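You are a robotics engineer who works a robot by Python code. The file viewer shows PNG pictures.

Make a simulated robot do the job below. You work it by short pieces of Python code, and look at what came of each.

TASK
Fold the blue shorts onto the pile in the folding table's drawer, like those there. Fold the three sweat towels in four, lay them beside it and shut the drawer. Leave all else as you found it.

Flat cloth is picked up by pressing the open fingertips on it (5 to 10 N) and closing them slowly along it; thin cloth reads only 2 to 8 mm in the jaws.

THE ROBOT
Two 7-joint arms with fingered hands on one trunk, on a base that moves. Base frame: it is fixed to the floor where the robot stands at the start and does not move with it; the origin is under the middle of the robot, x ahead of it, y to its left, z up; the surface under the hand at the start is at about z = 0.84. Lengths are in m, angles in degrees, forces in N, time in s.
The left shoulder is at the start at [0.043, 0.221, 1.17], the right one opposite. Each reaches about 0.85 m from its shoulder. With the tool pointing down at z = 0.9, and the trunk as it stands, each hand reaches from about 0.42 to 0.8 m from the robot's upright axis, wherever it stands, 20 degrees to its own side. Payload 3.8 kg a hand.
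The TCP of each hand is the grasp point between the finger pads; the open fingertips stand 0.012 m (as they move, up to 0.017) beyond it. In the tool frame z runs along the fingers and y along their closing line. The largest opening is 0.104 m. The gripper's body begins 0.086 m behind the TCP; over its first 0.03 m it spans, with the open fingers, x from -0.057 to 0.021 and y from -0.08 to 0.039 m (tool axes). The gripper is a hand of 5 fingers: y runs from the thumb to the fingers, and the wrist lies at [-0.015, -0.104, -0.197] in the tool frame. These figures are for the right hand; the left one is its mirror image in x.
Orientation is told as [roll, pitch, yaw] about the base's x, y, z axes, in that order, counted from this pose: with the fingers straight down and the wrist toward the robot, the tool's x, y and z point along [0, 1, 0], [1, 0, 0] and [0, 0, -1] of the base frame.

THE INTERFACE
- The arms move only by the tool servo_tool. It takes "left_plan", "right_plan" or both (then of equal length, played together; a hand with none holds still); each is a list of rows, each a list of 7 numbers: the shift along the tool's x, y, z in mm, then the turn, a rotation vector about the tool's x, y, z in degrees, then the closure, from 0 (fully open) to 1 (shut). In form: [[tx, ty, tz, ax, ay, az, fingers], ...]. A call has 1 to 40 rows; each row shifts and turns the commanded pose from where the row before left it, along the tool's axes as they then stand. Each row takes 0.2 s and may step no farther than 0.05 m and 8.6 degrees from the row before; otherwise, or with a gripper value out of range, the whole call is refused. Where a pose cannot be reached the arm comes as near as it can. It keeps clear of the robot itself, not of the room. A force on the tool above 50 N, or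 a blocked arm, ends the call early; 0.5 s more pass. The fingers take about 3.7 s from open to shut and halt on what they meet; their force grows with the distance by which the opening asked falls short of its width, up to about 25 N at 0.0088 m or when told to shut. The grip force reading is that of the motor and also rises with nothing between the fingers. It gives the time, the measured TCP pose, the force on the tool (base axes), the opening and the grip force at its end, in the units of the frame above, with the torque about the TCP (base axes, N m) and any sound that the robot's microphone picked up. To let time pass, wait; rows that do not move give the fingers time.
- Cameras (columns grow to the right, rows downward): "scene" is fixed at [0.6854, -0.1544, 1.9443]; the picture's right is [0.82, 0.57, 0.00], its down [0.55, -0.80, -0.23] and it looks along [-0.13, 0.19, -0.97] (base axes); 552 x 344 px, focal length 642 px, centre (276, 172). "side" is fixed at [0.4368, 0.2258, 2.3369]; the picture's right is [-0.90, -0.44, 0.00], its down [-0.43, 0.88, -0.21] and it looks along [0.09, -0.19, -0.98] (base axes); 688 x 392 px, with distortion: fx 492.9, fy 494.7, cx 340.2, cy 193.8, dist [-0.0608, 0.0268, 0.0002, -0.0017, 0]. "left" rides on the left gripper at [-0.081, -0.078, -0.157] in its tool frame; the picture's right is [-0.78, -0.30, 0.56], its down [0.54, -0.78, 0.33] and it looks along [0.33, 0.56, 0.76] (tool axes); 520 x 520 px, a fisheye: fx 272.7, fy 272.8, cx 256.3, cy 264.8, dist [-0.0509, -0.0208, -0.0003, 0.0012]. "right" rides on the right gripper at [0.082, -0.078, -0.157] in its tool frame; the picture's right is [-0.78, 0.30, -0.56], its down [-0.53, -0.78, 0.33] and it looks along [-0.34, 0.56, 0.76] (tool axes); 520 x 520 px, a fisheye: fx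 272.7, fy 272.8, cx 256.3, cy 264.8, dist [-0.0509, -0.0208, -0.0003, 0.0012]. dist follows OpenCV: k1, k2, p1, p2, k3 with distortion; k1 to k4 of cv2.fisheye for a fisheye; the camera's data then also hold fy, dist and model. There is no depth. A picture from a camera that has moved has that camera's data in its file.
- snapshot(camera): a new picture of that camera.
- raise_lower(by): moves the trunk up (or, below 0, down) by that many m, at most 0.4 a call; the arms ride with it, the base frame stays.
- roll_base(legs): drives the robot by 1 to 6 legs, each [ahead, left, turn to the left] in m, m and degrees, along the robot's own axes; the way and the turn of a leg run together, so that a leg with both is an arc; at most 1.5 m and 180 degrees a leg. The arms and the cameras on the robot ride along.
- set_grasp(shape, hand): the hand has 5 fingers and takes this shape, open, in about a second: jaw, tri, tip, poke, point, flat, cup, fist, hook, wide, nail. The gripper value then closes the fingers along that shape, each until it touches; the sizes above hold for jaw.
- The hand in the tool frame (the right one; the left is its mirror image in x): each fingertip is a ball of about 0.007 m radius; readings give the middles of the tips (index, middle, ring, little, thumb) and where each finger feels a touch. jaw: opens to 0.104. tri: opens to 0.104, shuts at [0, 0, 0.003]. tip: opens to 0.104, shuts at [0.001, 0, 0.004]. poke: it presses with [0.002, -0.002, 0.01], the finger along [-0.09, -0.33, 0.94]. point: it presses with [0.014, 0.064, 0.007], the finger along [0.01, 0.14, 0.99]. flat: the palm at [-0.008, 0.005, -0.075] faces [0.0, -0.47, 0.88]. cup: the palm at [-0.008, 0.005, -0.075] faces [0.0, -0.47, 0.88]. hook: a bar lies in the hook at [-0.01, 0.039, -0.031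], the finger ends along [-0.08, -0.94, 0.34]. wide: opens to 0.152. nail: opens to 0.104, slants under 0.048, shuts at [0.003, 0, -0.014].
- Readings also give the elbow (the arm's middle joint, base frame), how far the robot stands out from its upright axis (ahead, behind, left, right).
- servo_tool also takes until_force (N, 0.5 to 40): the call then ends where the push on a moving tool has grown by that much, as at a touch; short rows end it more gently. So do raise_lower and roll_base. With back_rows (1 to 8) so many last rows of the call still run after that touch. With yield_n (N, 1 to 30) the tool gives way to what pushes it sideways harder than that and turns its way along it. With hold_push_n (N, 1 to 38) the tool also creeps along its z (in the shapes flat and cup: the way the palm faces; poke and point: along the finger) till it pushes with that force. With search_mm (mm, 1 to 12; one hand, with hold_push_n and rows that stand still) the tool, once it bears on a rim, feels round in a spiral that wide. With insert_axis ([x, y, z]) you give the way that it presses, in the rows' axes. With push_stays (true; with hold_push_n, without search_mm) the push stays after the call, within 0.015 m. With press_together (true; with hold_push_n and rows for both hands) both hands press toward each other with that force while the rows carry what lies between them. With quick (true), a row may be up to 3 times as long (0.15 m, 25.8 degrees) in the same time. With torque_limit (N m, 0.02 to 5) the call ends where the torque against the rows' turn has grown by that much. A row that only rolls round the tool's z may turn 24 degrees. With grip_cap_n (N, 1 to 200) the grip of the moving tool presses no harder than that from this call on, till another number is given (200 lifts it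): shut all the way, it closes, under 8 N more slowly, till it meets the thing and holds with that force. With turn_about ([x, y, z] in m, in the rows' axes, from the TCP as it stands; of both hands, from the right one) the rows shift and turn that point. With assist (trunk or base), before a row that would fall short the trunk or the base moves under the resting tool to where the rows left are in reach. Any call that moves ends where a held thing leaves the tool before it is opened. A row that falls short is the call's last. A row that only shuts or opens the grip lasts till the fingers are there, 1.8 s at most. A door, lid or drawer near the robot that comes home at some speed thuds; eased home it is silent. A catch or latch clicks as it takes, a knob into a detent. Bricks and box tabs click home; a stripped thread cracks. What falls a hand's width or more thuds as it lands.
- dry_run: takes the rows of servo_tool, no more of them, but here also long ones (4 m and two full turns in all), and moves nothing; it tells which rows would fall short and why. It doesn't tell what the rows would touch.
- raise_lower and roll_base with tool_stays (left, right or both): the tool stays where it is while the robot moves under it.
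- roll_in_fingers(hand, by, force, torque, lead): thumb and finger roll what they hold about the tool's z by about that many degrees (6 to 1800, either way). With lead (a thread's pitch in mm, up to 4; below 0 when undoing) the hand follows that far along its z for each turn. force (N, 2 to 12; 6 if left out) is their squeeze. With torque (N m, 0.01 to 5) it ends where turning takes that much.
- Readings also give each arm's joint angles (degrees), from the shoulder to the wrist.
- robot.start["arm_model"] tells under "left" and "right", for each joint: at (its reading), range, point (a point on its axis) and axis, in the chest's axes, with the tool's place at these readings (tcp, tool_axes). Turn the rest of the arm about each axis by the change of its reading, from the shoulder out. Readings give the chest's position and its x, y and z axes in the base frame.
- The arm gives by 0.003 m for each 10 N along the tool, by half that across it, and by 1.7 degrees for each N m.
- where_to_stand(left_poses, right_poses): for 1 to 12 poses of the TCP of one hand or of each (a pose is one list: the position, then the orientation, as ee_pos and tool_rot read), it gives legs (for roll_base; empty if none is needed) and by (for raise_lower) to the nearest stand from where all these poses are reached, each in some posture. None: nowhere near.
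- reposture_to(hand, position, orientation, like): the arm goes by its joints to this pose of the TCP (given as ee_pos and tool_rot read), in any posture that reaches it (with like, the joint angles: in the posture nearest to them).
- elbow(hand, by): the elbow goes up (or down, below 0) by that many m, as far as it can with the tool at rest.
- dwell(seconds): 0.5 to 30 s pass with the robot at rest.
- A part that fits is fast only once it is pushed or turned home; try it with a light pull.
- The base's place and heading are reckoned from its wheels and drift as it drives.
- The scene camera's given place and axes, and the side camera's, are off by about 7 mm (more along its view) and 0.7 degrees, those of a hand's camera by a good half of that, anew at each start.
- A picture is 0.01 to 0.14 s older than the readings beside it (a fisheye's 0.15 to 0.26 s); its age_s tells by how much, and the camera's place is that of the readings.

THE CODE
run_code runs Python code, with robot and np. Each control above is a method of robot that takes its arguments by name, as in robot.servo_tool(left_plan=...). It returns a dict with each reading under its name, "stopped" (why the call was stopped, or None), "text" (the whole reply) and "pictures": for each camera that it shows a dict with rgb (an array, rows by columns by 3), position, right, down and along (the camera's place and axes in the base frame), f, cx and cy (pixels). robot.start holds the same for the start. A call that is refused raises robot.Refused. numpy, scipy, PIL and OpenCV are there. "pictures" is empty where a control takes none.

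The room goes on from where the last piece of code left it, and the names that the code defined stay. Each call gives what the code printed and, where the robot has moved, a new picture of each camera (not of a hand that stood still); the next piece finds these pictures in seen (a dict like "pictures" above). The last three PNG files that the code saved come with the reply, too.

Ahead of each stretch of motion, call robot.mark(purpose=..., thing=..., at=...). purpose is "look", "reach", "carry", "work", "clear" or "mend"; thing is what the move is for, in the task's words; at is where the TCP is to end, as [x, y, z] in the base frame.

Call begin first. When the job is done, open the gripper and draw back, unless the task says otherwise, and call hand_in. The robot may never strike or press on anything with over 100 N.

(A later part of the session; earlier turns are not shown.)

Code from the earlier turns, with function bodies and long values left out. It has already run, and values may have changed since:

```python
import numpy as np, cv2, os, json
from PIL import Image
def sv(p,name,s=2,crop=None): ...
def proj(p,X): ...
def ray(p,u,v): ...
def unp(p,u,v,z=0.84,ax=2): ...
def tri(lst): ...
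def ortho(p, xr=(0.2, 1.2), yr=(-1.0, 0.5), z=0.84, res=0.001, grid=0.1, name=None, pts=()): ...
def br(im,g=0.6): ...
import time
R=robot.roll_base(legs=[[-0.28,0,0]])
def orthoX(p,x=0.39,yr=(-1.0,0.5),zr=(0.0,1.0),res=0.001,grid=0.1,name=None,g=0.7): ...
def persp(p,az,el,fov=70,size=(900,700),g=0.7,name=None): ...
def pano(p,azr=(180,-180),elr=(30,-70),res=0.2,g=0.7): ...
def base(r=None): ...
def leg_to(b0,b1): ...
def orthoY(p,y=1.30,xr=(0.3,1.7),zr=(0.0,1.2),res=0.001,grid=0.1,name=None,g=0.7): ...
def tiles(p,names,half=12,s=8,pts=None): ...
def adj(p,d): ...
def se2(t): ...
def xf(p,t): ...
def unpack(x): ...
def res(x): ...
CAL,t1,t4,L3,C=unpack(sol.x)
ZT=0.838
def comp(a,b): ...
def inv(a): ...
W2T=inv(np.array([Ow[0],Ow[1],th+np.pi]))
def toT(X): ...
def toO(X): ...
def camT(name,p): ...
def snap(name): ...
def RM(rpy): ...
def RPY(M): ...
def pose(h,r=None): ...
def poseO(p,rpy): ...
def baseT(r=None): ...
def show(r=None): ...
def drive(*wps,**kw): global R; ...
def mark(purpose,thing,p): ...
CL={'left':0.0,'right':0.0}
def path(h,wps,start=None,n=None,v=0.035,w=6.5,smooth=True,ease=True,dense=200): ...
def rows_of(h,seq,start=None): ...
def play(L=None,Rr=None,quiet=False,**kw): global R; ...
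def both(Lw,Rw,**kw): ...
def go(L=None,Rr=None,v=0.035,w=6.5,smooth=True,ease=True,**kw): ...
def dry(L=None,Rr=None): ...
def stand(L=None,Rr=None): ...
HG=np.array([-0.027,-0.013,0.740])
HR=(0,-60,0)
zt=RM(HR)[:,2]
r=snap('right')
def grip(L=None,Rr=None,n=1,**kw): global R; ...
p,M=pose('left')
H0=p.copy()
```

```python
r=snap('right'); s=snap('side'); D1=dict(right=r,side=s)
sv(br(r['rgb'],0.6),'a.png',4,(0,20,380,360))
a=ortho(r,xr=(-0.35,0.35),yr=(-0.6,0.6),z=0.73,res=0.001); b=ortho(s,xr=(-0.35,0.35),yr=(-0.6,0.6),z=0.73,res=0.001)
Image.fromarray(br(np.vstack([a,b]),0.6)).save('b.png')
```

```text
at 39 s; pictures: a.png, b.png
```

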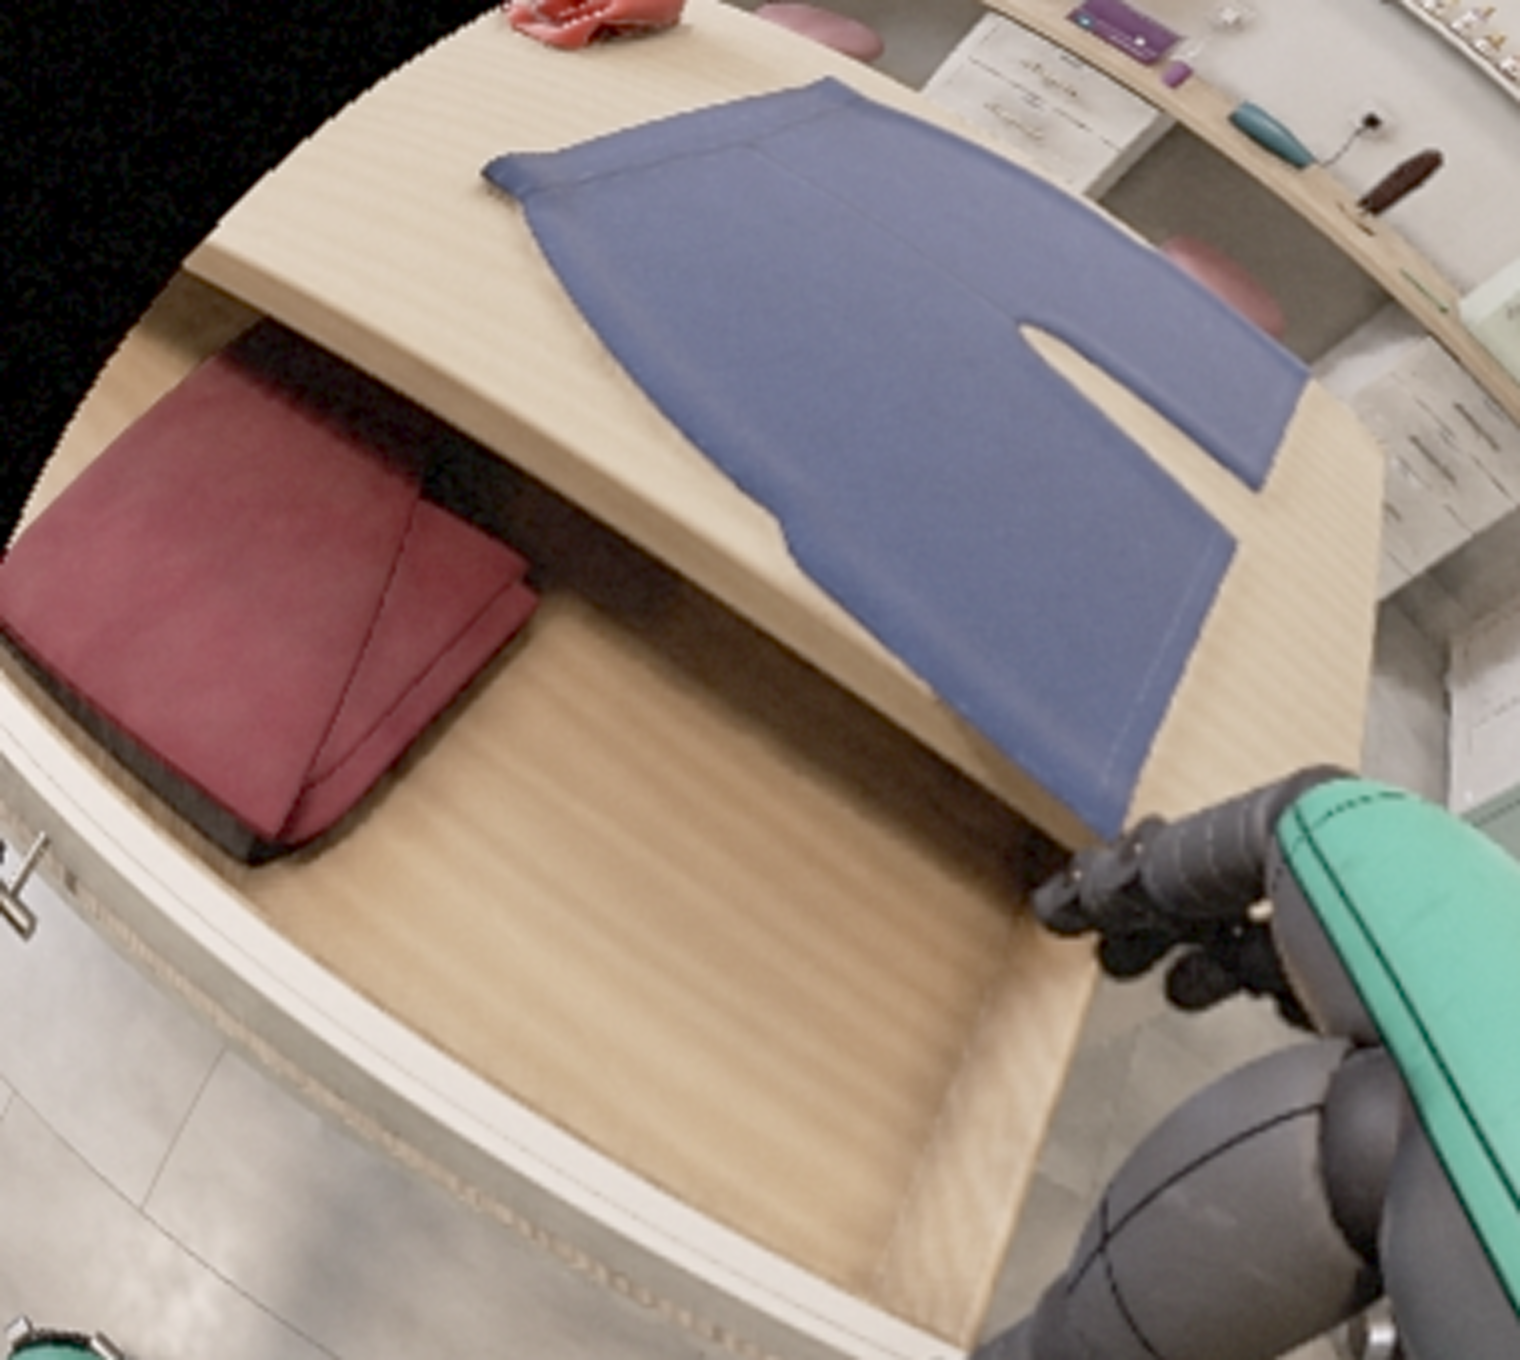

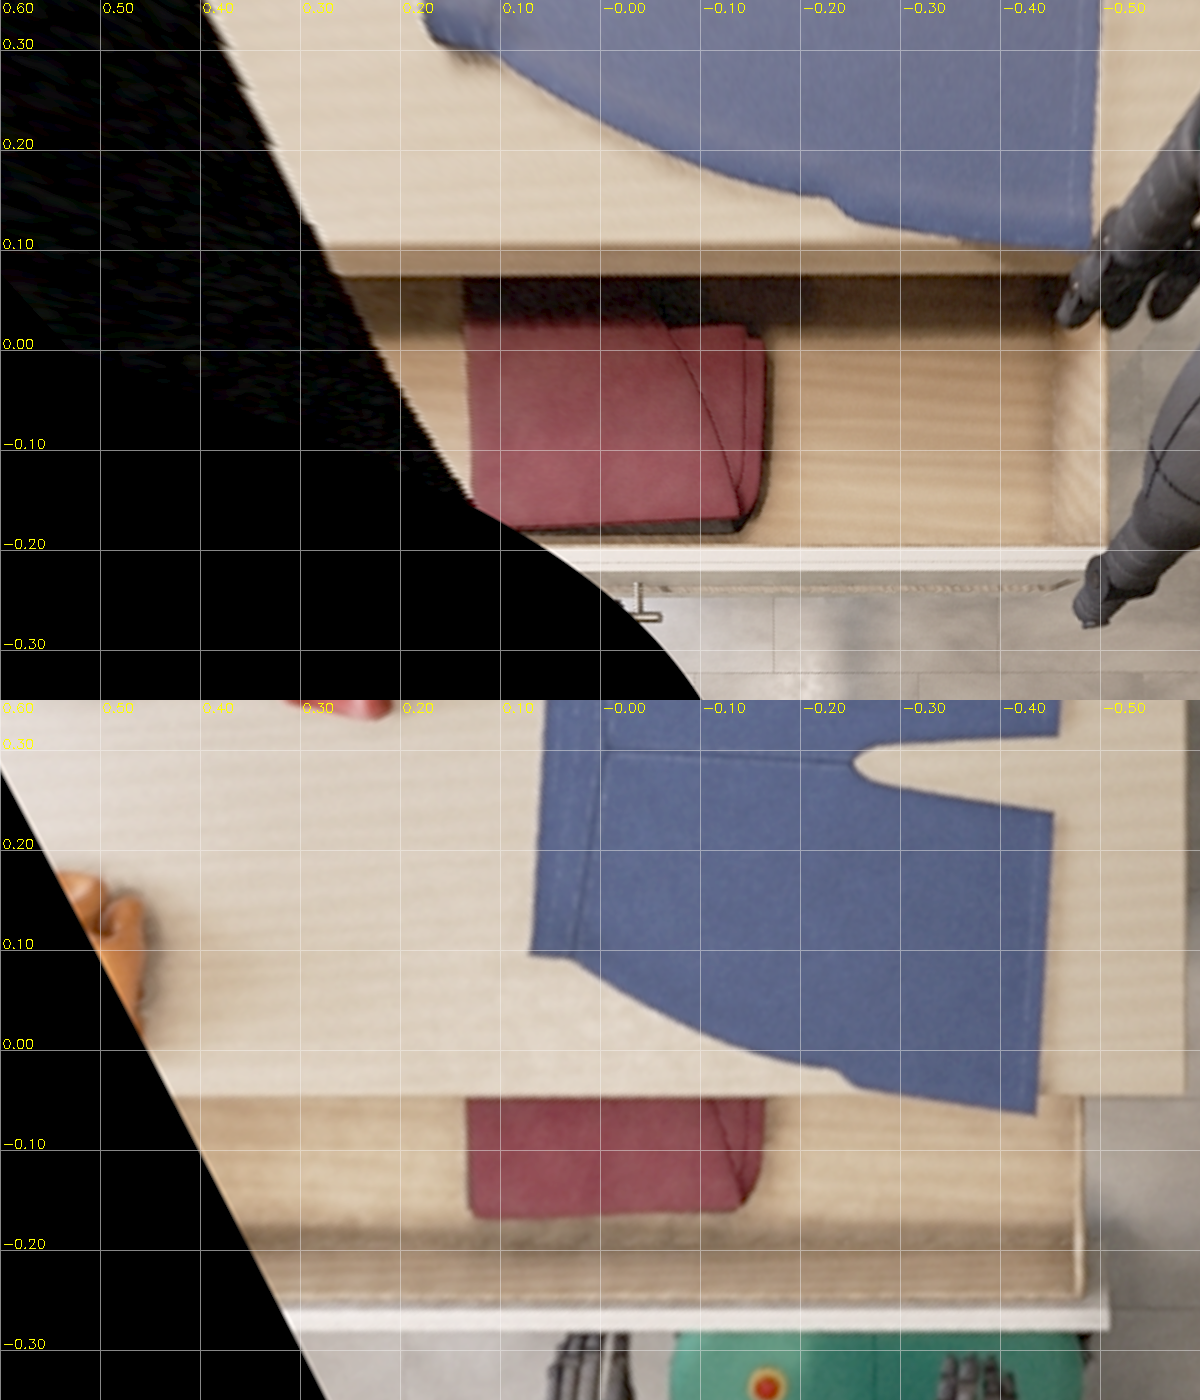

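```python
p,M=pose('left')
mark('work',"drawer",p+[-0.12,0,0])
go(L=[(p+[-0.12,0,0],None,1.0)],v=0.012,until_force=9)
r=snap('right'); s=snap('side'); D2=dict(right=r,side=s)
sv(br(r['rgb'],0.6),'a.png',6,(0,90,220,340))
a=ortho(r,xr=(-0.42,0.1),yr=(-0.55,0.35),z=0.73,res=0.0007); b=ortho(s,xr=(-0.42,0.1),yr=(-0.55,0.35),z=0.73,res=0.0007)
Image.fromarray(br(np.vstack([a,b]),0.6)).save('b.png')
```

```text
L [-0.3289, -0.0133, 0.739] [0.9, -60.1, -0.7] F [4.2, -1.6, -0.3] w 0.0023 g 25.1 q [-5, 51, -61, 103, -98, -74, 132] el [-0.67, 0.22, 0.97]
R [-0.2341, -0.3694, 0.9856] [0.1, -0.1, -0.1] F [-0.3, -0.0, 0.0] w 0.1037 g 0.1 q [54, 50, -42, 131, 43, -98, 57] el [-0.48, -0.65, 1.05]
t 42.4 base [-0.686, -0.217, -0.1] chest [-0.684, -0.216, 1.175] trunk [-0.247, 0.21] STOP stopped in row 8 (left hand): the force on the tool changed by as much as was asked; the commanded pose now lies on the row's line, as far along as the tool got
  >> left_touch: [[-0.0088, 0.0025, 0.0012], [0.0098, 0.0027, 0.0002], [0.0272, 0.0047, -0.0011], [0.0476, 0.0031, -0.0062], [-0.0013, -0.0071, -0.0003]] | left joints allow a turn about the tool's z of: [100.0, 0.0] | stopped in row 8 (left hand): the force on the tool changed by as much as was asked; the commanded pose now lies on the row's line, as far along as the tool got
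at 42 s; pictures: scene, left, side, a.png, b.png
```

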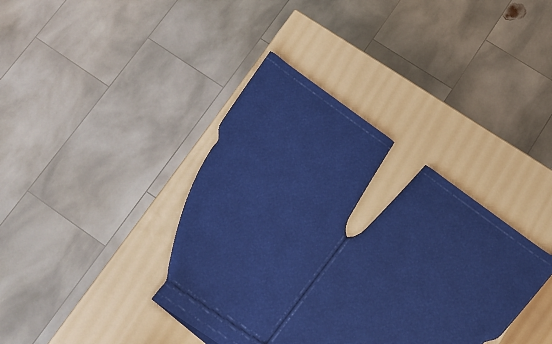

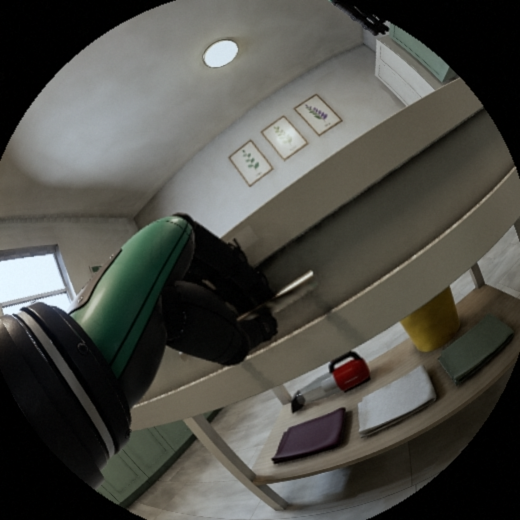

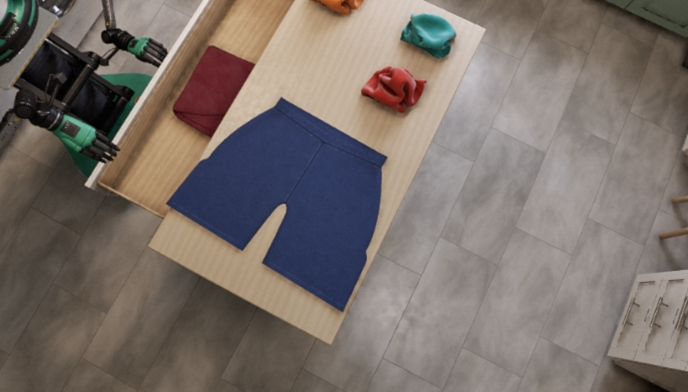

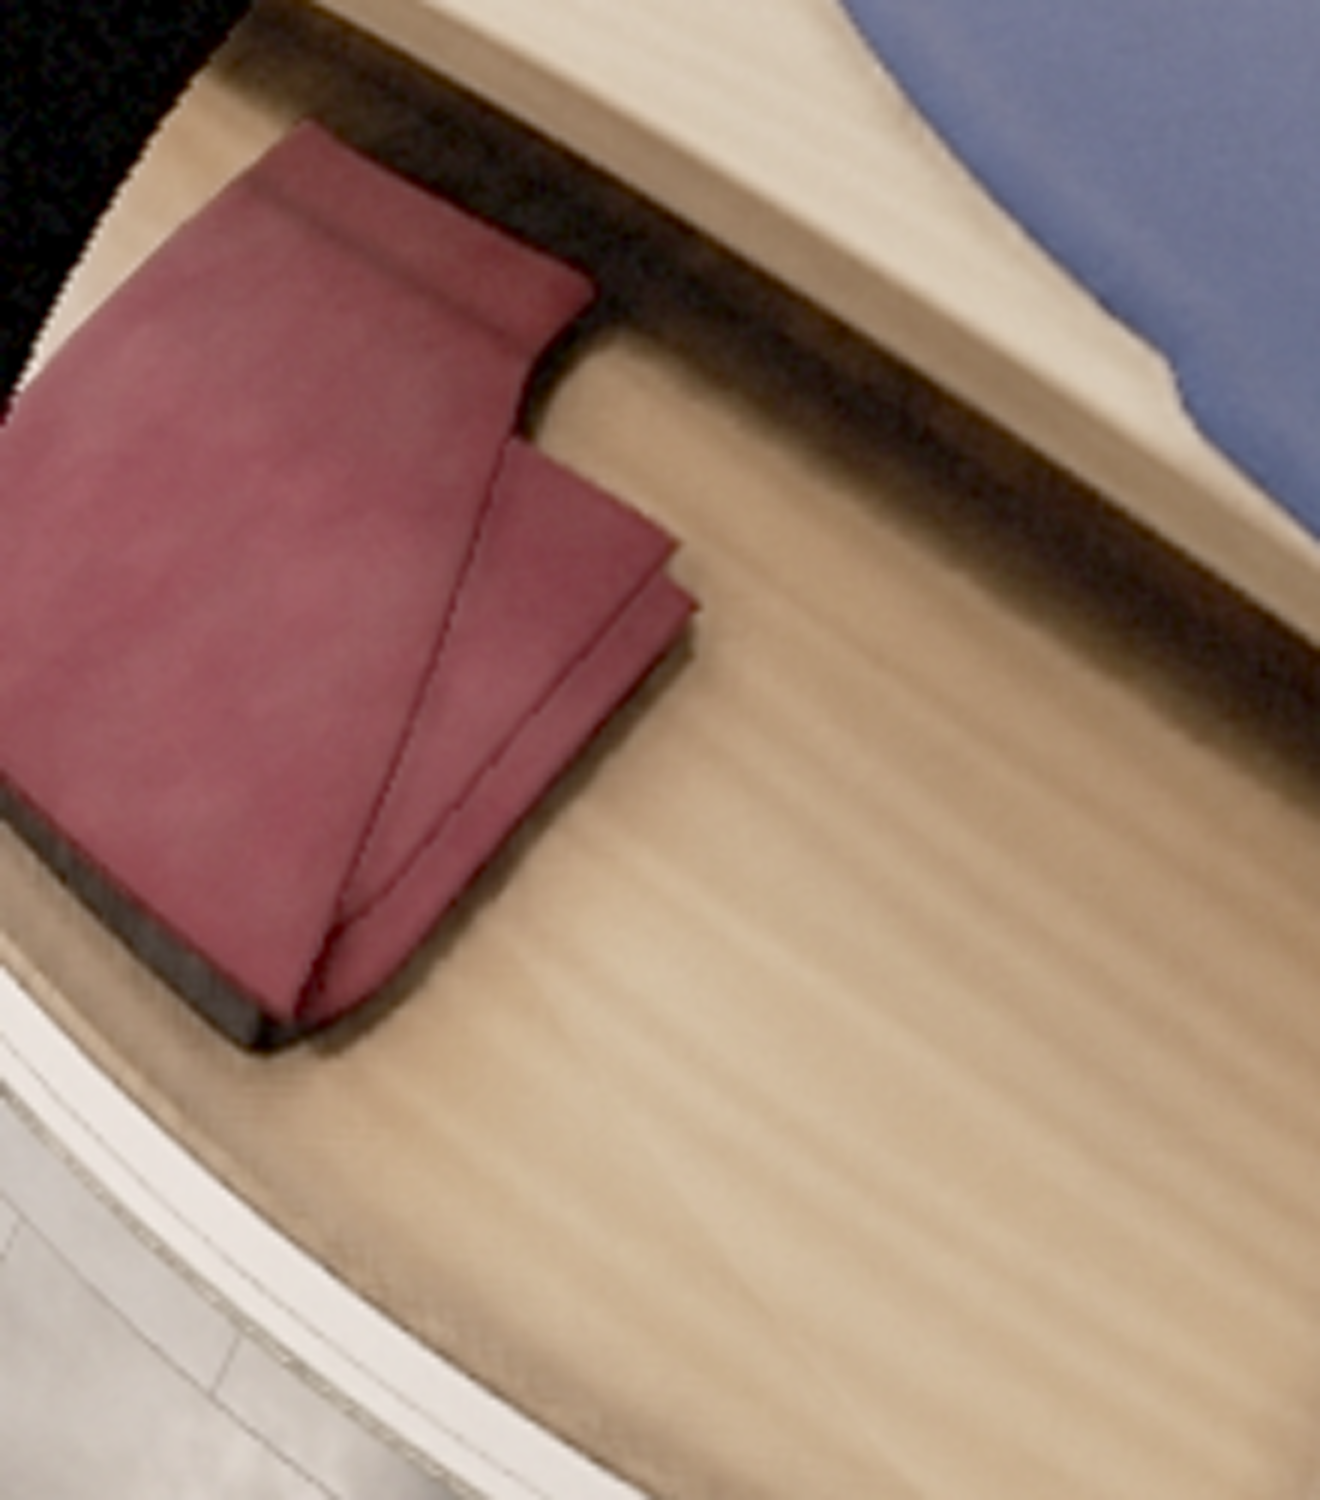

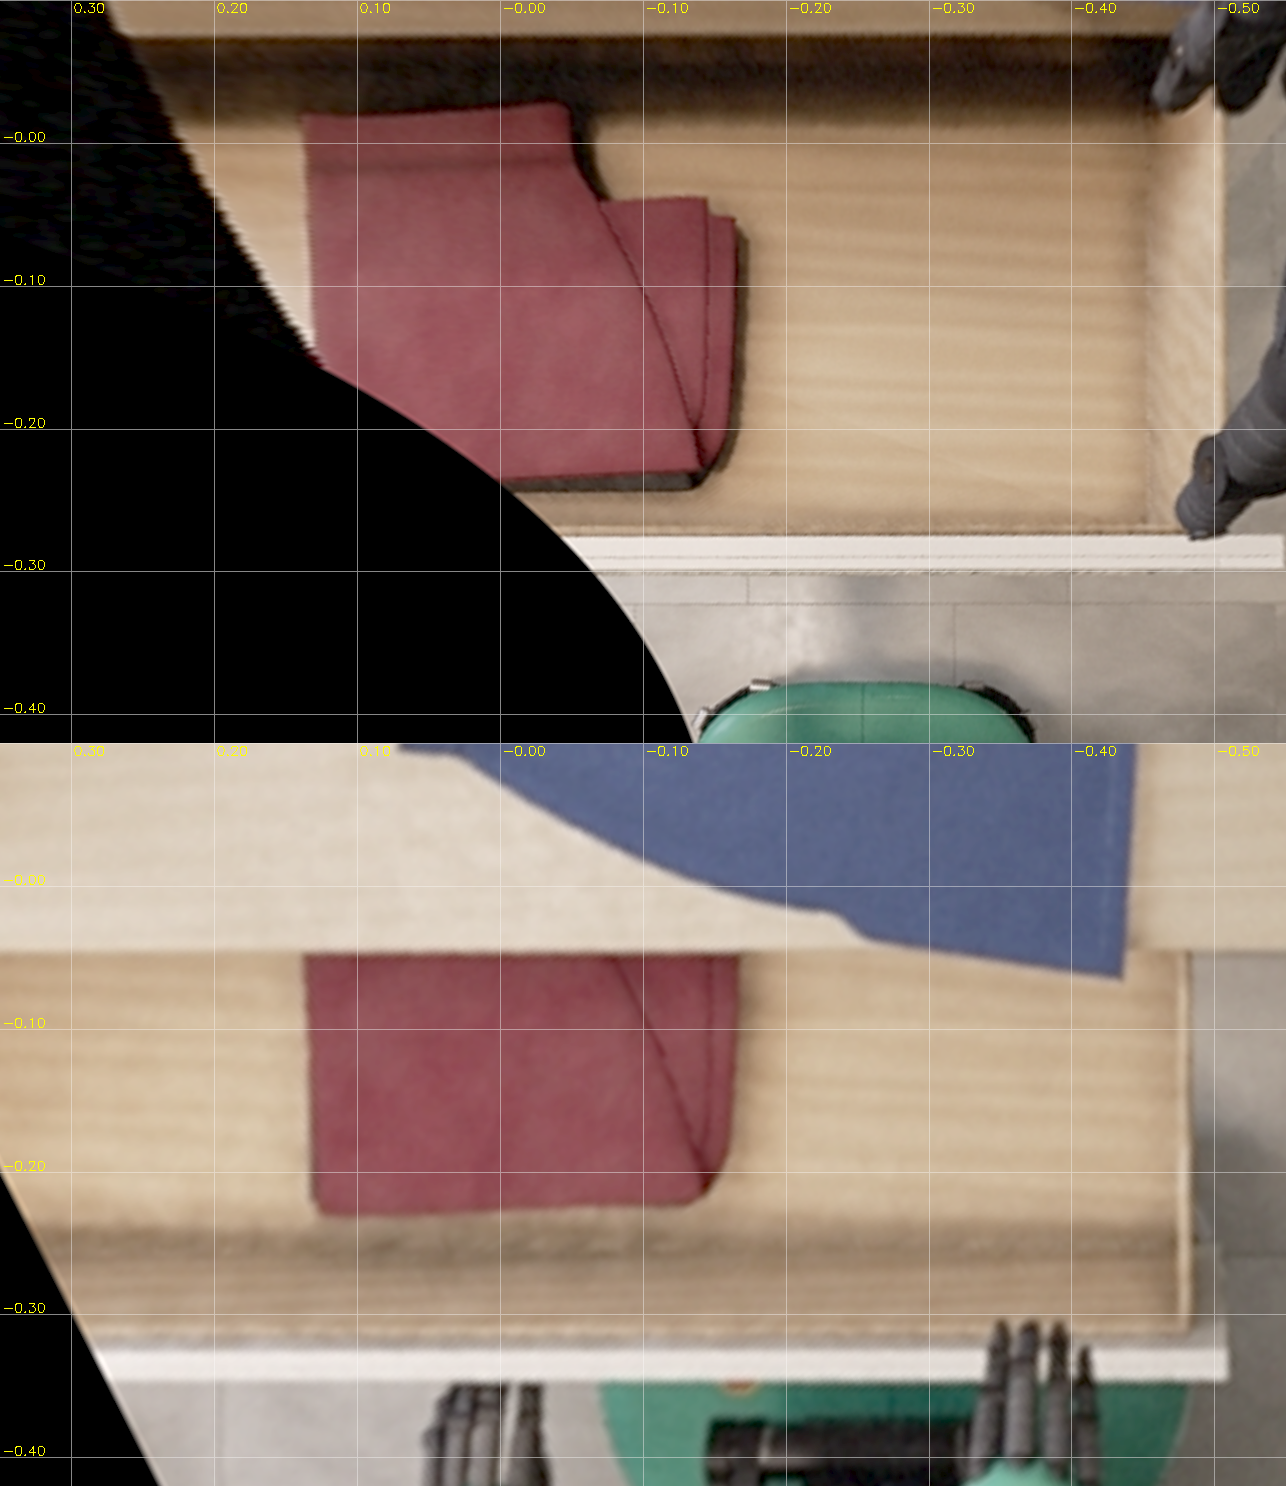

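```python
mark('work',"drawer",H0)
p,M=pose('left')
go(L=[(H0+[-0.025,0,0],None,1.0)],v=0.022,yield_n=8)
go(L=[(H0+[0.004,0,0],None,1.0)],v=0.006,until_force=8,ease=False)
```

```text
L [-0.0518, -0.0128, 0.7369] [0.9, -60.3, -0.8] F [-3.4, 0.2, -6.6] w 0.0008 g 24.9 q [30, 28, -57, 62, -96, -48, 144] el [-0.52, 0.12, 0.93]
R [-0.2333, -0.3688, 0.9857] [-0.0, -0.1, -0.1] F [-0.2, -0.3, 0.0] w 0.1037 g 0.1 q [54, 50, -42, 131, 43, -98, 57] el [-0.48, -0.65, 1.05]
t 46.1 base [-0.686, -0.217, -0.2] chest [-0.683, -0.215, 1.175] trunk [-0.247, 0.21] STOP None
  >> left_touch: [[-0.0038, -0.0016, -0.0043], [0.0097, -0.0029, -0.0036], -, [0.0435, 0.001, -0.0106], [-0.001, -0.009, -0.0066]] | left joints allow a turn about the tool's z of: [130.0, -200.0]
L [-0.0217, -0.0125, 0.7373] [0.9, -60.1, -0.9] F [-3.6, -0.6, -9.9] w 0.0004 g 25.3 q [36, 24, -58, 53, -98, -46, 148] el [-0.5, 0.1, 0.94]
R [-0.233, -0.3687, 0.9855] [-0.0, -0.1, -0.1] F [-0.1, -0.0, -0.2] w 0.1037 g 0.0 q [54, 50, -42, 131, 43, -98, 57] el [-0.48, -0.65, 1.05]
t 47.7 base [-0.686, -0.217, -0.2] chest [-0.683, -0.215, 1.175] trunk [-0.247, 0.21] STOP None
  >> left_touch: [[-0.0039, -0.0011, -0.0034], [0.0092, -0.0042, -0.0043], -, [0.0432, 0.0004, -0.0099], [-0.0013, -0.0104, -0.0063]] | left joints allow a turn about the tool's z of: [130.0, -230.0]
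at 48 s; pictures: scene, left, side
```

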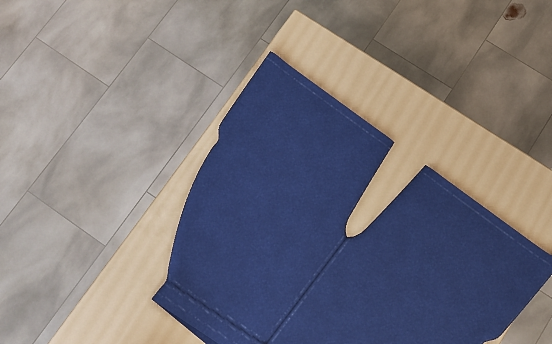

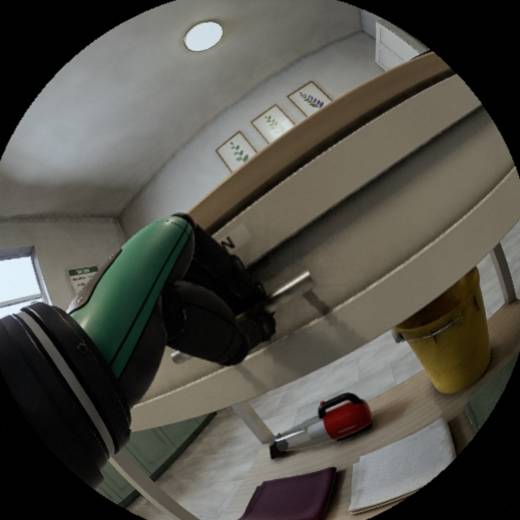

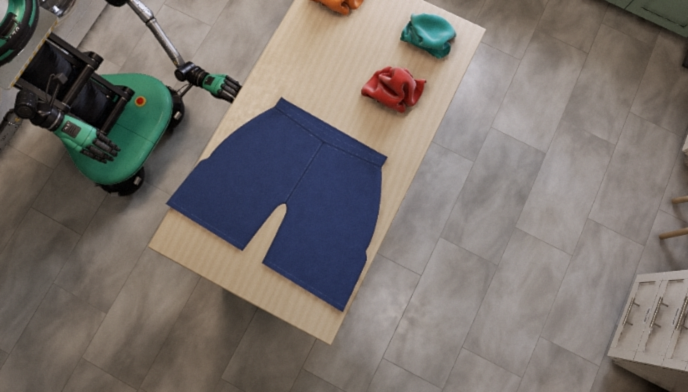

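```python
p,M=pose('left')
mark('clear',"drawer's handle",[-0.13,-0.02,0.99])
grip(L=0.6)
go(L=[(p-0.06*M[:,2],None,0.58),((-0.15,-0.02,0.88),(0,-40,0),0.5),((-0.12,-0.02,1.0),(0,-10,0),0.45)])
for pit in (0,-15,-30):
    print('pitch',pit)
    stand(L=[((0.50,-0.01,0.85),(0,pit,0)),((0.15,0.01,0.87),(0,-35,0))],Rr=[((0.59,-0.44,0.85),(0,pit,0)),((0.01,-0.41,0.87),(0,-35,0))])
    stand(Rr=[((0.59,-0.44,0.85),(0,pit,0))])
```

```text
L [-0.0247, -0.0136, 0.7361] [1.9, -60.5, -2.0] F [-4.5, -0.3, -2.0] w 0.0429 g 0.0 q [36, 24, -59, 52, -99, -47, 149] el [-0.5, 0.1, 0.94]
R [-0.2345, -0.3695, 0.9862] [0.1, -0.2, -0.1] F [-0.2, -0.1, -0.3] w 0.1037 g 0.0 q [54, 50, -42, 131, 43, -98, 57] el [-0.48, -0.65, 1.05]
t 50.9 base [-0.686, -0.217, -0.2] chest [-0.685, -0.216, 1.175] trunk [-0.247, 0.209] STOP None
  >> left_mean force: [1.96, -0.21, -2.06] | left_touch: [-, [0.012, 0.0458, -0.0004], -, -, -] | right_mean force: [0.15, 0.19, -0.24] | left joints allow a turn about the tool's z of: [130.0, -240.0]
L [-0.115, -0.0163, 1.0075] [-0.8, -9.5, 0.5] F [0.2, 0.1, 0.0] w 0.0559 g 0.0 q [57, 49, -40, 113, 39, -82, 45] el [-0.47, 0.21, 1.06]
R [-0.2341, -0.3695, 0.9861] [-0.0, -0.2, -0.1] F [0.1, -0.3, -0.3] w 0.1037 g 0.1 q [54, 50, -42, 131, 43, -98, 57] el [-0.48, -0.65, 1.05]
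t 54.0 base [-0.686, -0.217, -0.2] chest [-0.684, -0.216, 1.174] trunk [-0.247, 0.209] STOP None
  >> left joints allow a turn about the tool's z of: [200.0, -130.0]
pitch 0
legs: None
by: None
legs: [[0.375, -0.225, 0.0], [0.0, 0.0, 60.0]]
by: -0.2
pitch -15
legs: None
by: None
legs: [[0.375, -0.225, 0.0], [0.0, 0.0, 60.0]]
by: -0.2
pitch -30
legs: None
by: None
legs: [[0.375, -0.075, 0.0], [0.0, 0.0, 30.0]]
by: -0.2
at 54 s; pictures: scene, left, side
```

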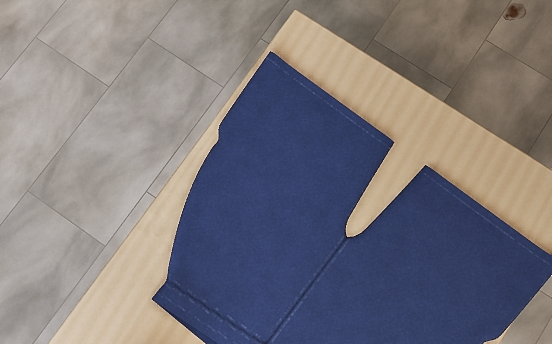

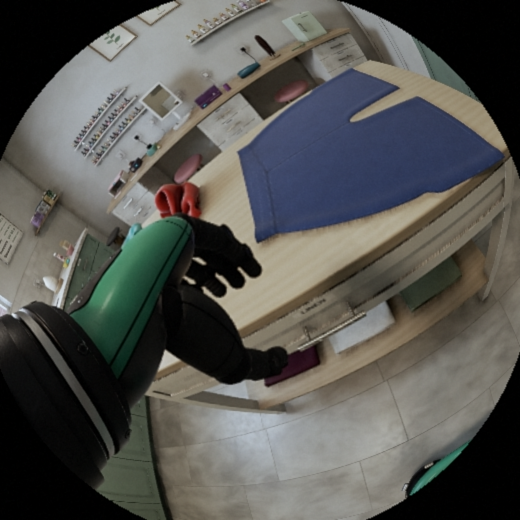

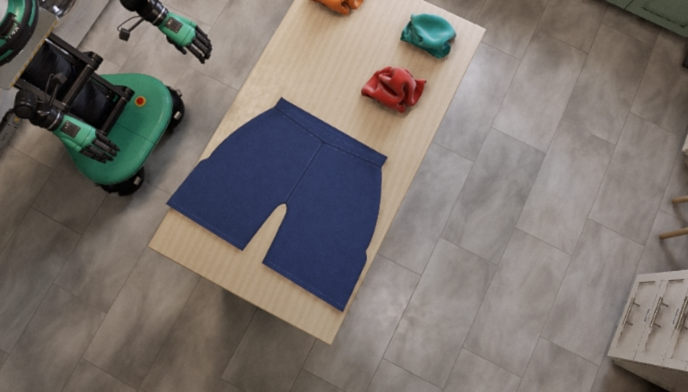

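```python
b=baseT()
def dq(h,p,rpy):
    r=robot.dry_run(**{h+'_plan':rows_of(h,[(np.array(p,float),RM(rpy),0.0)])}); return r['text'].split('\n')[0][:330]
t0=time.time()
for pit in (0,-15,-30):
    for d in (0.76,0.80,0.84,0.88,0.92):
        print(pit,d,dq('right',(b[0]+d,b[1]-0.22,0.85),(0,pit,0)))
print(time.time()-t0)
```

```text
0 0.76 right hand would fall short: row 1 (row 1: the arm is stretched; short by 0.005 m and 0.0 degrees; the last pose is in reach with the trunk moved by -0.15 m; with assist the robot looks for a place from which the rows are in reach)
0 0.8 right hand would fall short: row 1 (row 1: the arm is stretched; short by 0.046 m and 0.0 degrees; the last pose is in reach with the trunk moved by -0.1 m; with assist the robot looks for a place from which the rows are in reach)
0 0.84 right hand would fall short: row 1 (row 1: the arm is stretched; short by 0.086 m and 0.0 degrees; the last pose is in reach with the trunk moved by -0.2 m; with assist the robot looks for a place from which the rows are in reach)
0 0.88 right hand would fall short: row 1 (row 1: the arm is stretched; short by 0.126 m and 0.0 degrees; no clear posture reaches the last pose from here; it does with the base 0.1 m ahead and 0.0 to the left and the trunk moved by -0.15; with assist the robot looks for a place from which the rows are in reach)
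0 0.92 right hand would fall short: row 1 (row 1: the arm is stretched; short by 0.165 m and 0.0 degrees; no clear posture reaches the last pose from here; it does with the base 0.2 m ahead and 0.0 to the left and the trunk moved by -0.15; with assist the robot looks for a place from which the rows are in reach)
-15 0.76 every row is in reach
-15 0.8 right hand would fall short: row 1 (row 1: the arm is stretched; short by 0.006 m and 0.0 degrees; the last pose is in reach with the trunk moved by -0.1 m; with assist the robot looks for a place from which the rows are in reach)
-15 0.84 right hand would fall short: row 1 (row 1: the arm is stretched; short by 0.049 m and 2.0 degrees; the last pose is in reach with the trunk moved by -0.2 m; with assist the robot looks for a place from which the rows are in reach)
-15 0.88 right hand would fall short: row 1 (row 1: the arm is stretched; short by 0.091 m and 2.0 degrees; the last pose is in reach with the trunk moved by -0.2 m; with assist the robot looks for a place from which the rows are in reach)
-15 0.92 right hand would fall short: row 1 (row 1: the arm is stretched; short by 0.133 m and 4.0 degrees; no clear posture reaches the last pose from here; it does with the base 0.1 m ahead and 0.0 to the left and the trunk moved by -0.15; with assist the robot looks for a place from which the rows are in reach)
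-30 0.76 every row is in reach
-30 0.8 every row is in reach
-30 0.84 right hand would fall short: row 1 (row 1: the arm is stretched; short by 0.022 m and 2.0 degrees; the last pose is in reach with the trunk moved by -0.15 m; with assist the robot looks for a place from which the rows are in reach)
-30 0.88 right hand would fall short: row 1 (row 1: the arm is stretched; short by 0.064 m and 4.0 degrees; the last pose is in reach with the trunk moved by -0.2 m; with assist the robot looks for a place from which the rows are in reach)
-30 0.92 right hand would fall short: row 1 (row 1: the arm is stretched; short by 0.106 m and 6.0 degrees; the last pose is in reach with the trunk moved by -0.2 m; with assist the robot looks for a place from which the rows are in reach)
3.415369987487793
at 54 s; pictures: scene, side
```

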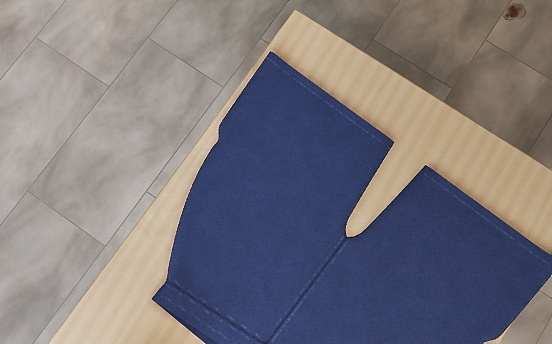

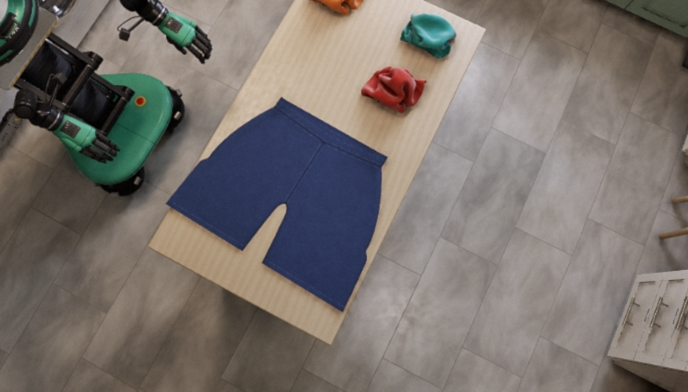

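```python
mark('reach',"blue shorts",[0.50,-0.02,0.86])
go(L=[((0.03,-0.015,0.99),(0,0,-3),0.42)],Rr=[((0.05,-0.43,0.99),(0,0,-3),0.42)])
R=robot.raise_lower(by=-0.2,tool_stays='both'); show(); print(R['chest axes'],R['stands out'])
```

```text
L [0.0304, -0.0155, 0.9907] [0.0, -0.1, -3.1] F [-0.2, -0.2, 0.4] w 0.0593 g 0.0 q [77, 23, -46, 58, 42, -74, 18] el [-0.38, 0.1, 1.1]
R [0.0501, -0.4298, 0.9894] [-0.1, 0.2, -2.8] F [0.2, -0.2, -0.4] w 0.0646 g 0.0 q [82, 19, -47, 48, 40, -71, 20] el [-0.37, -0.51, 1.11]
t 56.6 base [-0.686, -0.217, -0.2] chest [-0.684, -0.216, 1.174] trunk [-0.247, 0.209] STOP None
  >> left joints allow a turn about the tool's z of: [40.0, -60.0] | right joints allow a turn about the tool's z of: [40.0, -30.0]
L [0.0298, -0.0156, 0.9925] [0.0, -0.3, -3.1] F [0.2, 0.1, 0.2] w 0.0593 g 0.1 q [115, 24, -38, 68, 47, -103, 20] el [-0.29, 0.11, 0.96]
R [0.0496, -0.4303, 0.9914] [-0.1, -0.1, -3.0] F [-0.2, -0.0, 0.4] w 0.0616 g 0.1 q [118, 22, -40, 60, 43, -101, 22] el [-0.28, -0.53, 0.97]
t 60.2 base [-0.686, -0.217, -0.2] chest [-0.597, -0.216, 0.95] trunk [-0.047, 0.409] STOP None
[[-0.9068, 0.0389, -0.4199], [-0.0428, -0.9991, 0.0], [-0.4195, 0.018, 0.9076]] [0.81, 0.37, 0.4, 0.39]
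at 60 s; pictures: scene, right, left, side
```

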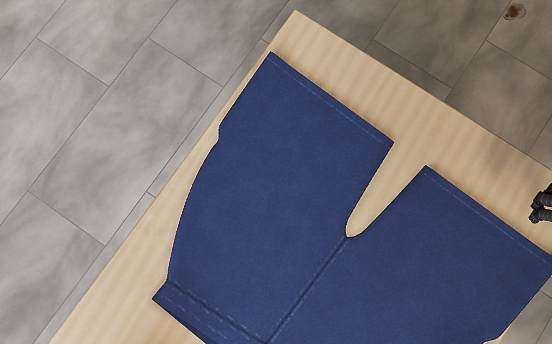

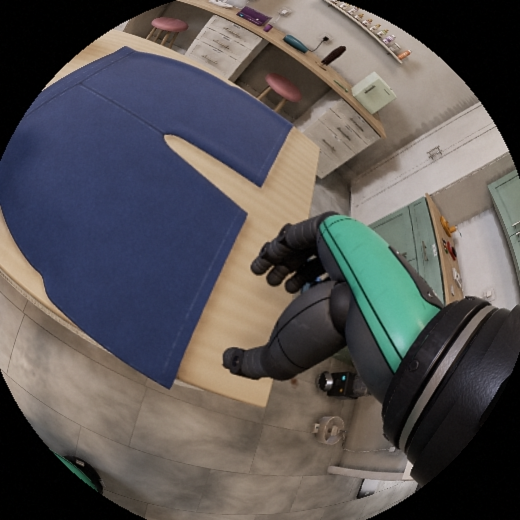

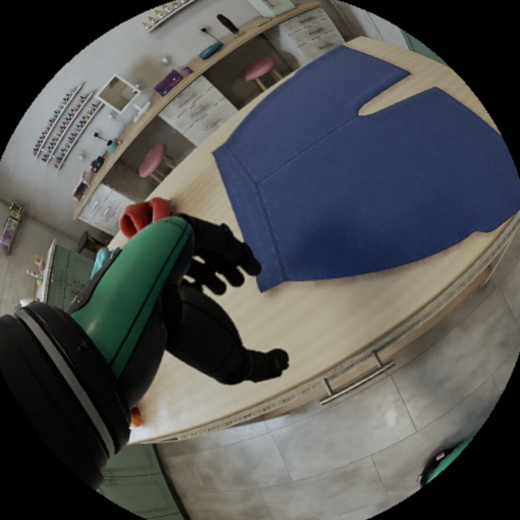

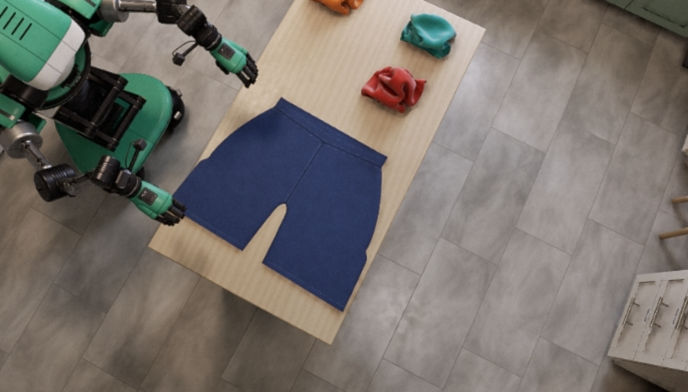

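```python
s=snap('side')
a=ortho(s,xr=(-0.9,0.1),yr=(-0.7,0.2),z=0.75,res=0.001); b=ortho(s,xr=(-0.9,0.1),yr=(-0.7,0.2),z=0.25,res=0.001)
Image.fromarray(br(np.hstack([a,b]),0.6)).save('a.png')
b=baseT()
for d in (0.84,0.85,0.86,0.87): print(d,dq('right',(b[0]+d,-0.44,0.85),(0,0,-3)))
for d in (0.3,0.35,0.4,0.45,0.5): print(d,dq('right',(b[0]+d,-0.41,0.88),(0,-35,-3)))
```

```text
0.84 every row is in reach
0.85 right hand would fall short: row 1 (row 1: the arm is stretched; short by 0.015 m and 0.0 degrees; no clear posture reaches the last pose from here; it does with the base 0.1 m ahead and 0.0 to the left; it does with the tool turned by [-19.0, 23.0, 0.0] degrees about the base axes; with assist the robot looks for a place from w
0.86 right hand would fall short: row 1 (row 1: the arm is stretched; short by 0.034 m and 0.0 degrees; no clear posture reaches the last pose from here; it does with the base 0.1 m ahead and 0.0 to the left; it does with the tool turned by [-19.0, 23.0, 0.0] degrees about the base axes; with assist the robot looks for a place from w
0.87 right hand would fall short: row 1 (row 1: the arm is stretched; short by 0.05 m and 0.0 degrees; no clear posture reaches the last pose from here; it does with the base 0.1 m ahead and 0.0 to the left; it does with the tool turned by [3.0, 30.0, 0.0] degrees about the base axes; with assist the robot looks for a place from whic
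0.3 right hand would fall short: row 1 (row 1: joint 4 at its end (1 is at the shoulder); short by 0.199 m and 16.0 degrees; the last pose is in reach with the trunk moved by 0.25 m; with assist the robot looks for a place from which the rows are in reach)
0.35 right hand would fall short: row 1 (row 1: joint 4 at its end (1 is at the shoulder); short by 0.159 m and 14.0 degrees; the last pose is in reach with the trunk moved by 0.25 m; with assist the robot looks for a place from which the rows are in reach)
0.4 right hand would fall short: row 1 (row 1: joint 4 at its end (1 is at the shoulder); short by 0.121 m and 12.0 degrees; the last pose is in reach with the trunk moved by 0.25 m; with assist the robot looks for a place from which the rows are in reach)
0.45 right hand would fall short: row 1 (row 1: joint 4 at its end (1 is at the shoulder); short by 0.084 m and 10.0 degrees; the last pose is in reach with the trunk moved by 0.2 m; with assist the robot looks for a place from which the rows are in reach)
0.5 right hand would fall short: row 1 (row 1: joint 4 at its end (1 is at the shoulder); short by 0.049 m and 7.0 degrees; the last pose is in reach with the trunk moved by 0.15 m; with assist the robot looks for a place from which the rows are in reach)
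at 60 s; pictures: scene, side, a.png
```

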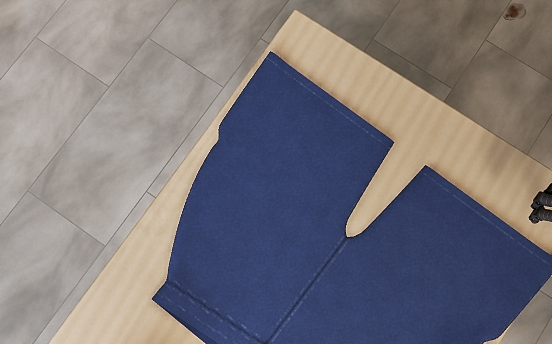

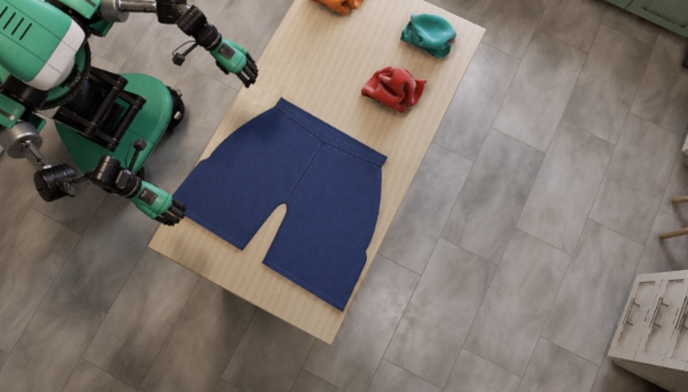

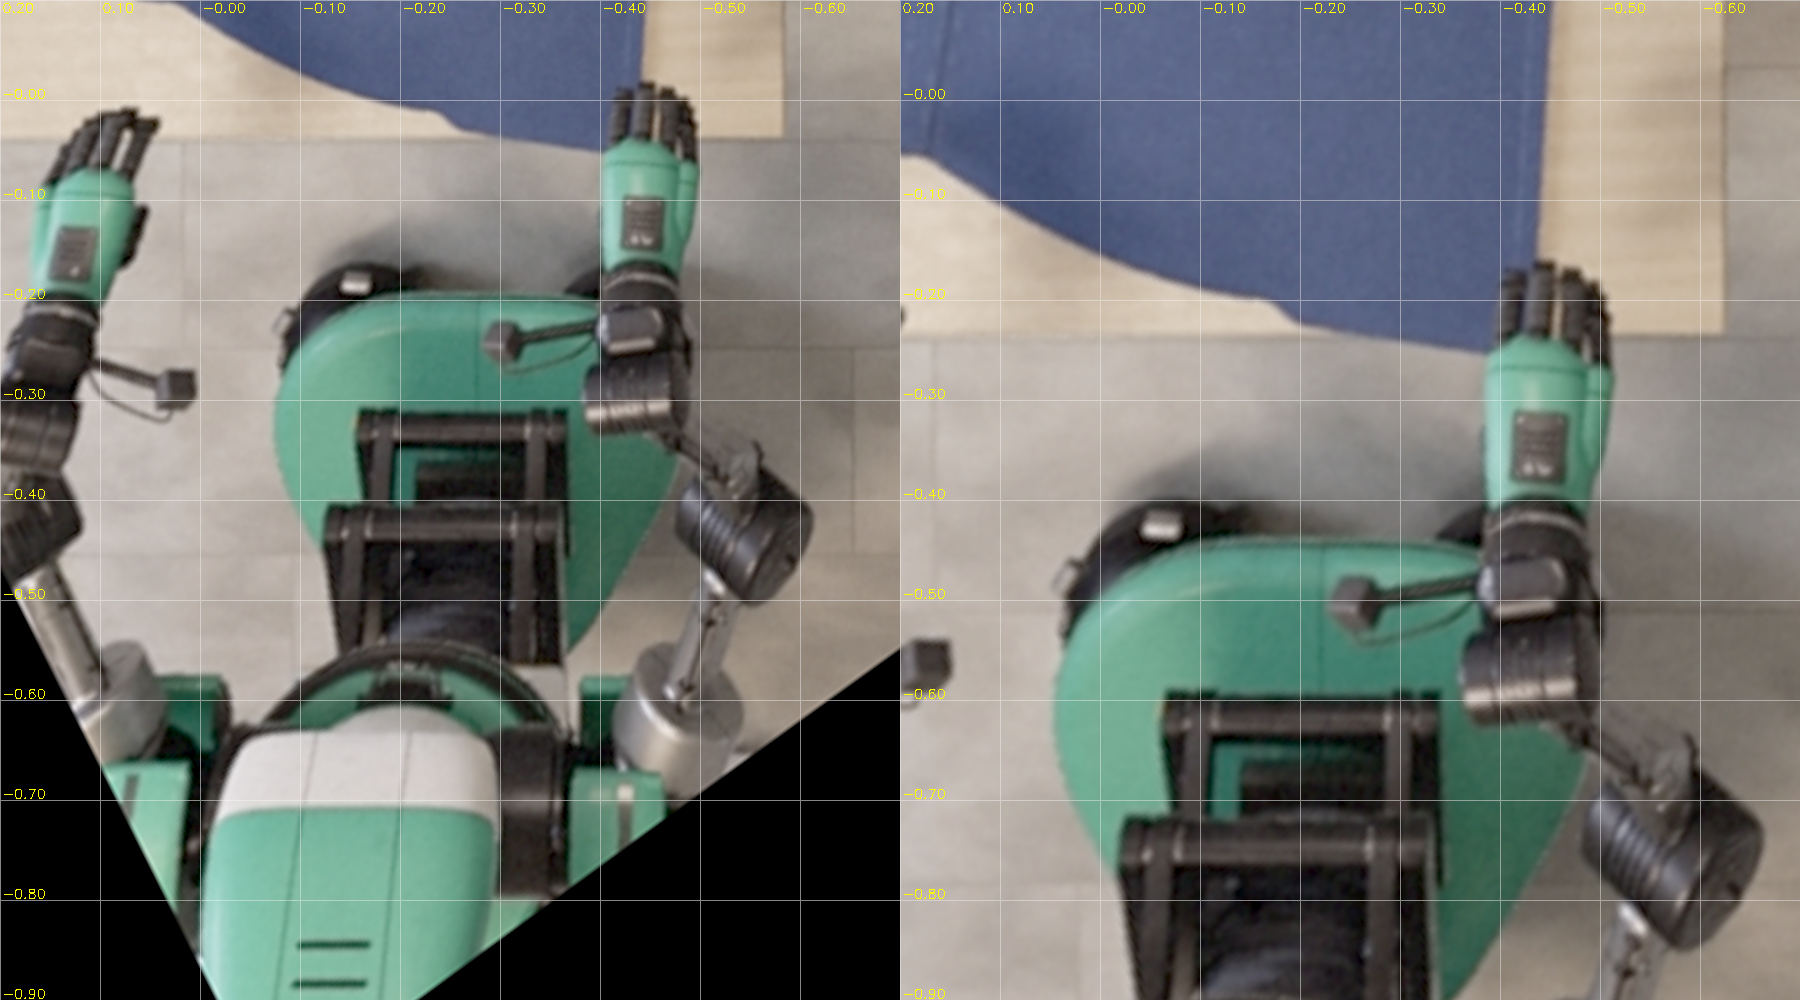

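```python
drive((-0.275,-0.235,5));
def check(names=('left','right'),xr=(-0.1,0.7),yr=(-0.65,0.3),z=ZT,res=0.001,name='a.png',pts=(),g=0.7,grid=0.1):
    global V
    V={n:snap(n) for n in names}
    ims=[br(ortho(V[n],xr=xr,yr=yr,z=z,res=res,pts=pts,grid=grid),g) for n in names]
    if len(ims)==4: im=np.vstack([np.hstack(ims[:2]),np.hstack(ims[2:])])
    else: im=np.hstack(ims)
    Image.fromarray(im).save(name)
SH={k:(se2(W2T)[0]@v+se2(W2T)[1]) for k,v in L3.items()}
check(pts=list(SH.values()),z=0.843)
```

```text
L [0.4301, 0.0294, 0.991] [0.0, -0.2, 2.0] F [-0.0, 0.1, 0.1] w 0.0593 g 0.1 q [115, 24, -38, 68, 47, -103, 20] el [0.1, 0.12, 0.96]
R [0.4862, -0.3821, 0.9899] [-0.1, 0.0, 2.1] F [-0.5, -0.0, -0.5] w 0.0616 g 0.1 q [118, 22, -40, 60, 43, -101, 22] el [0.16, -0.51, 0.97]
t 65.1 base [-0.269, -0.235, 5.0] chest [-0.177, -0.226, 0.95] trunk [-0.047, 0.409] STOP None
at 65 s; pictures: scene, right, left, side, a.png
```

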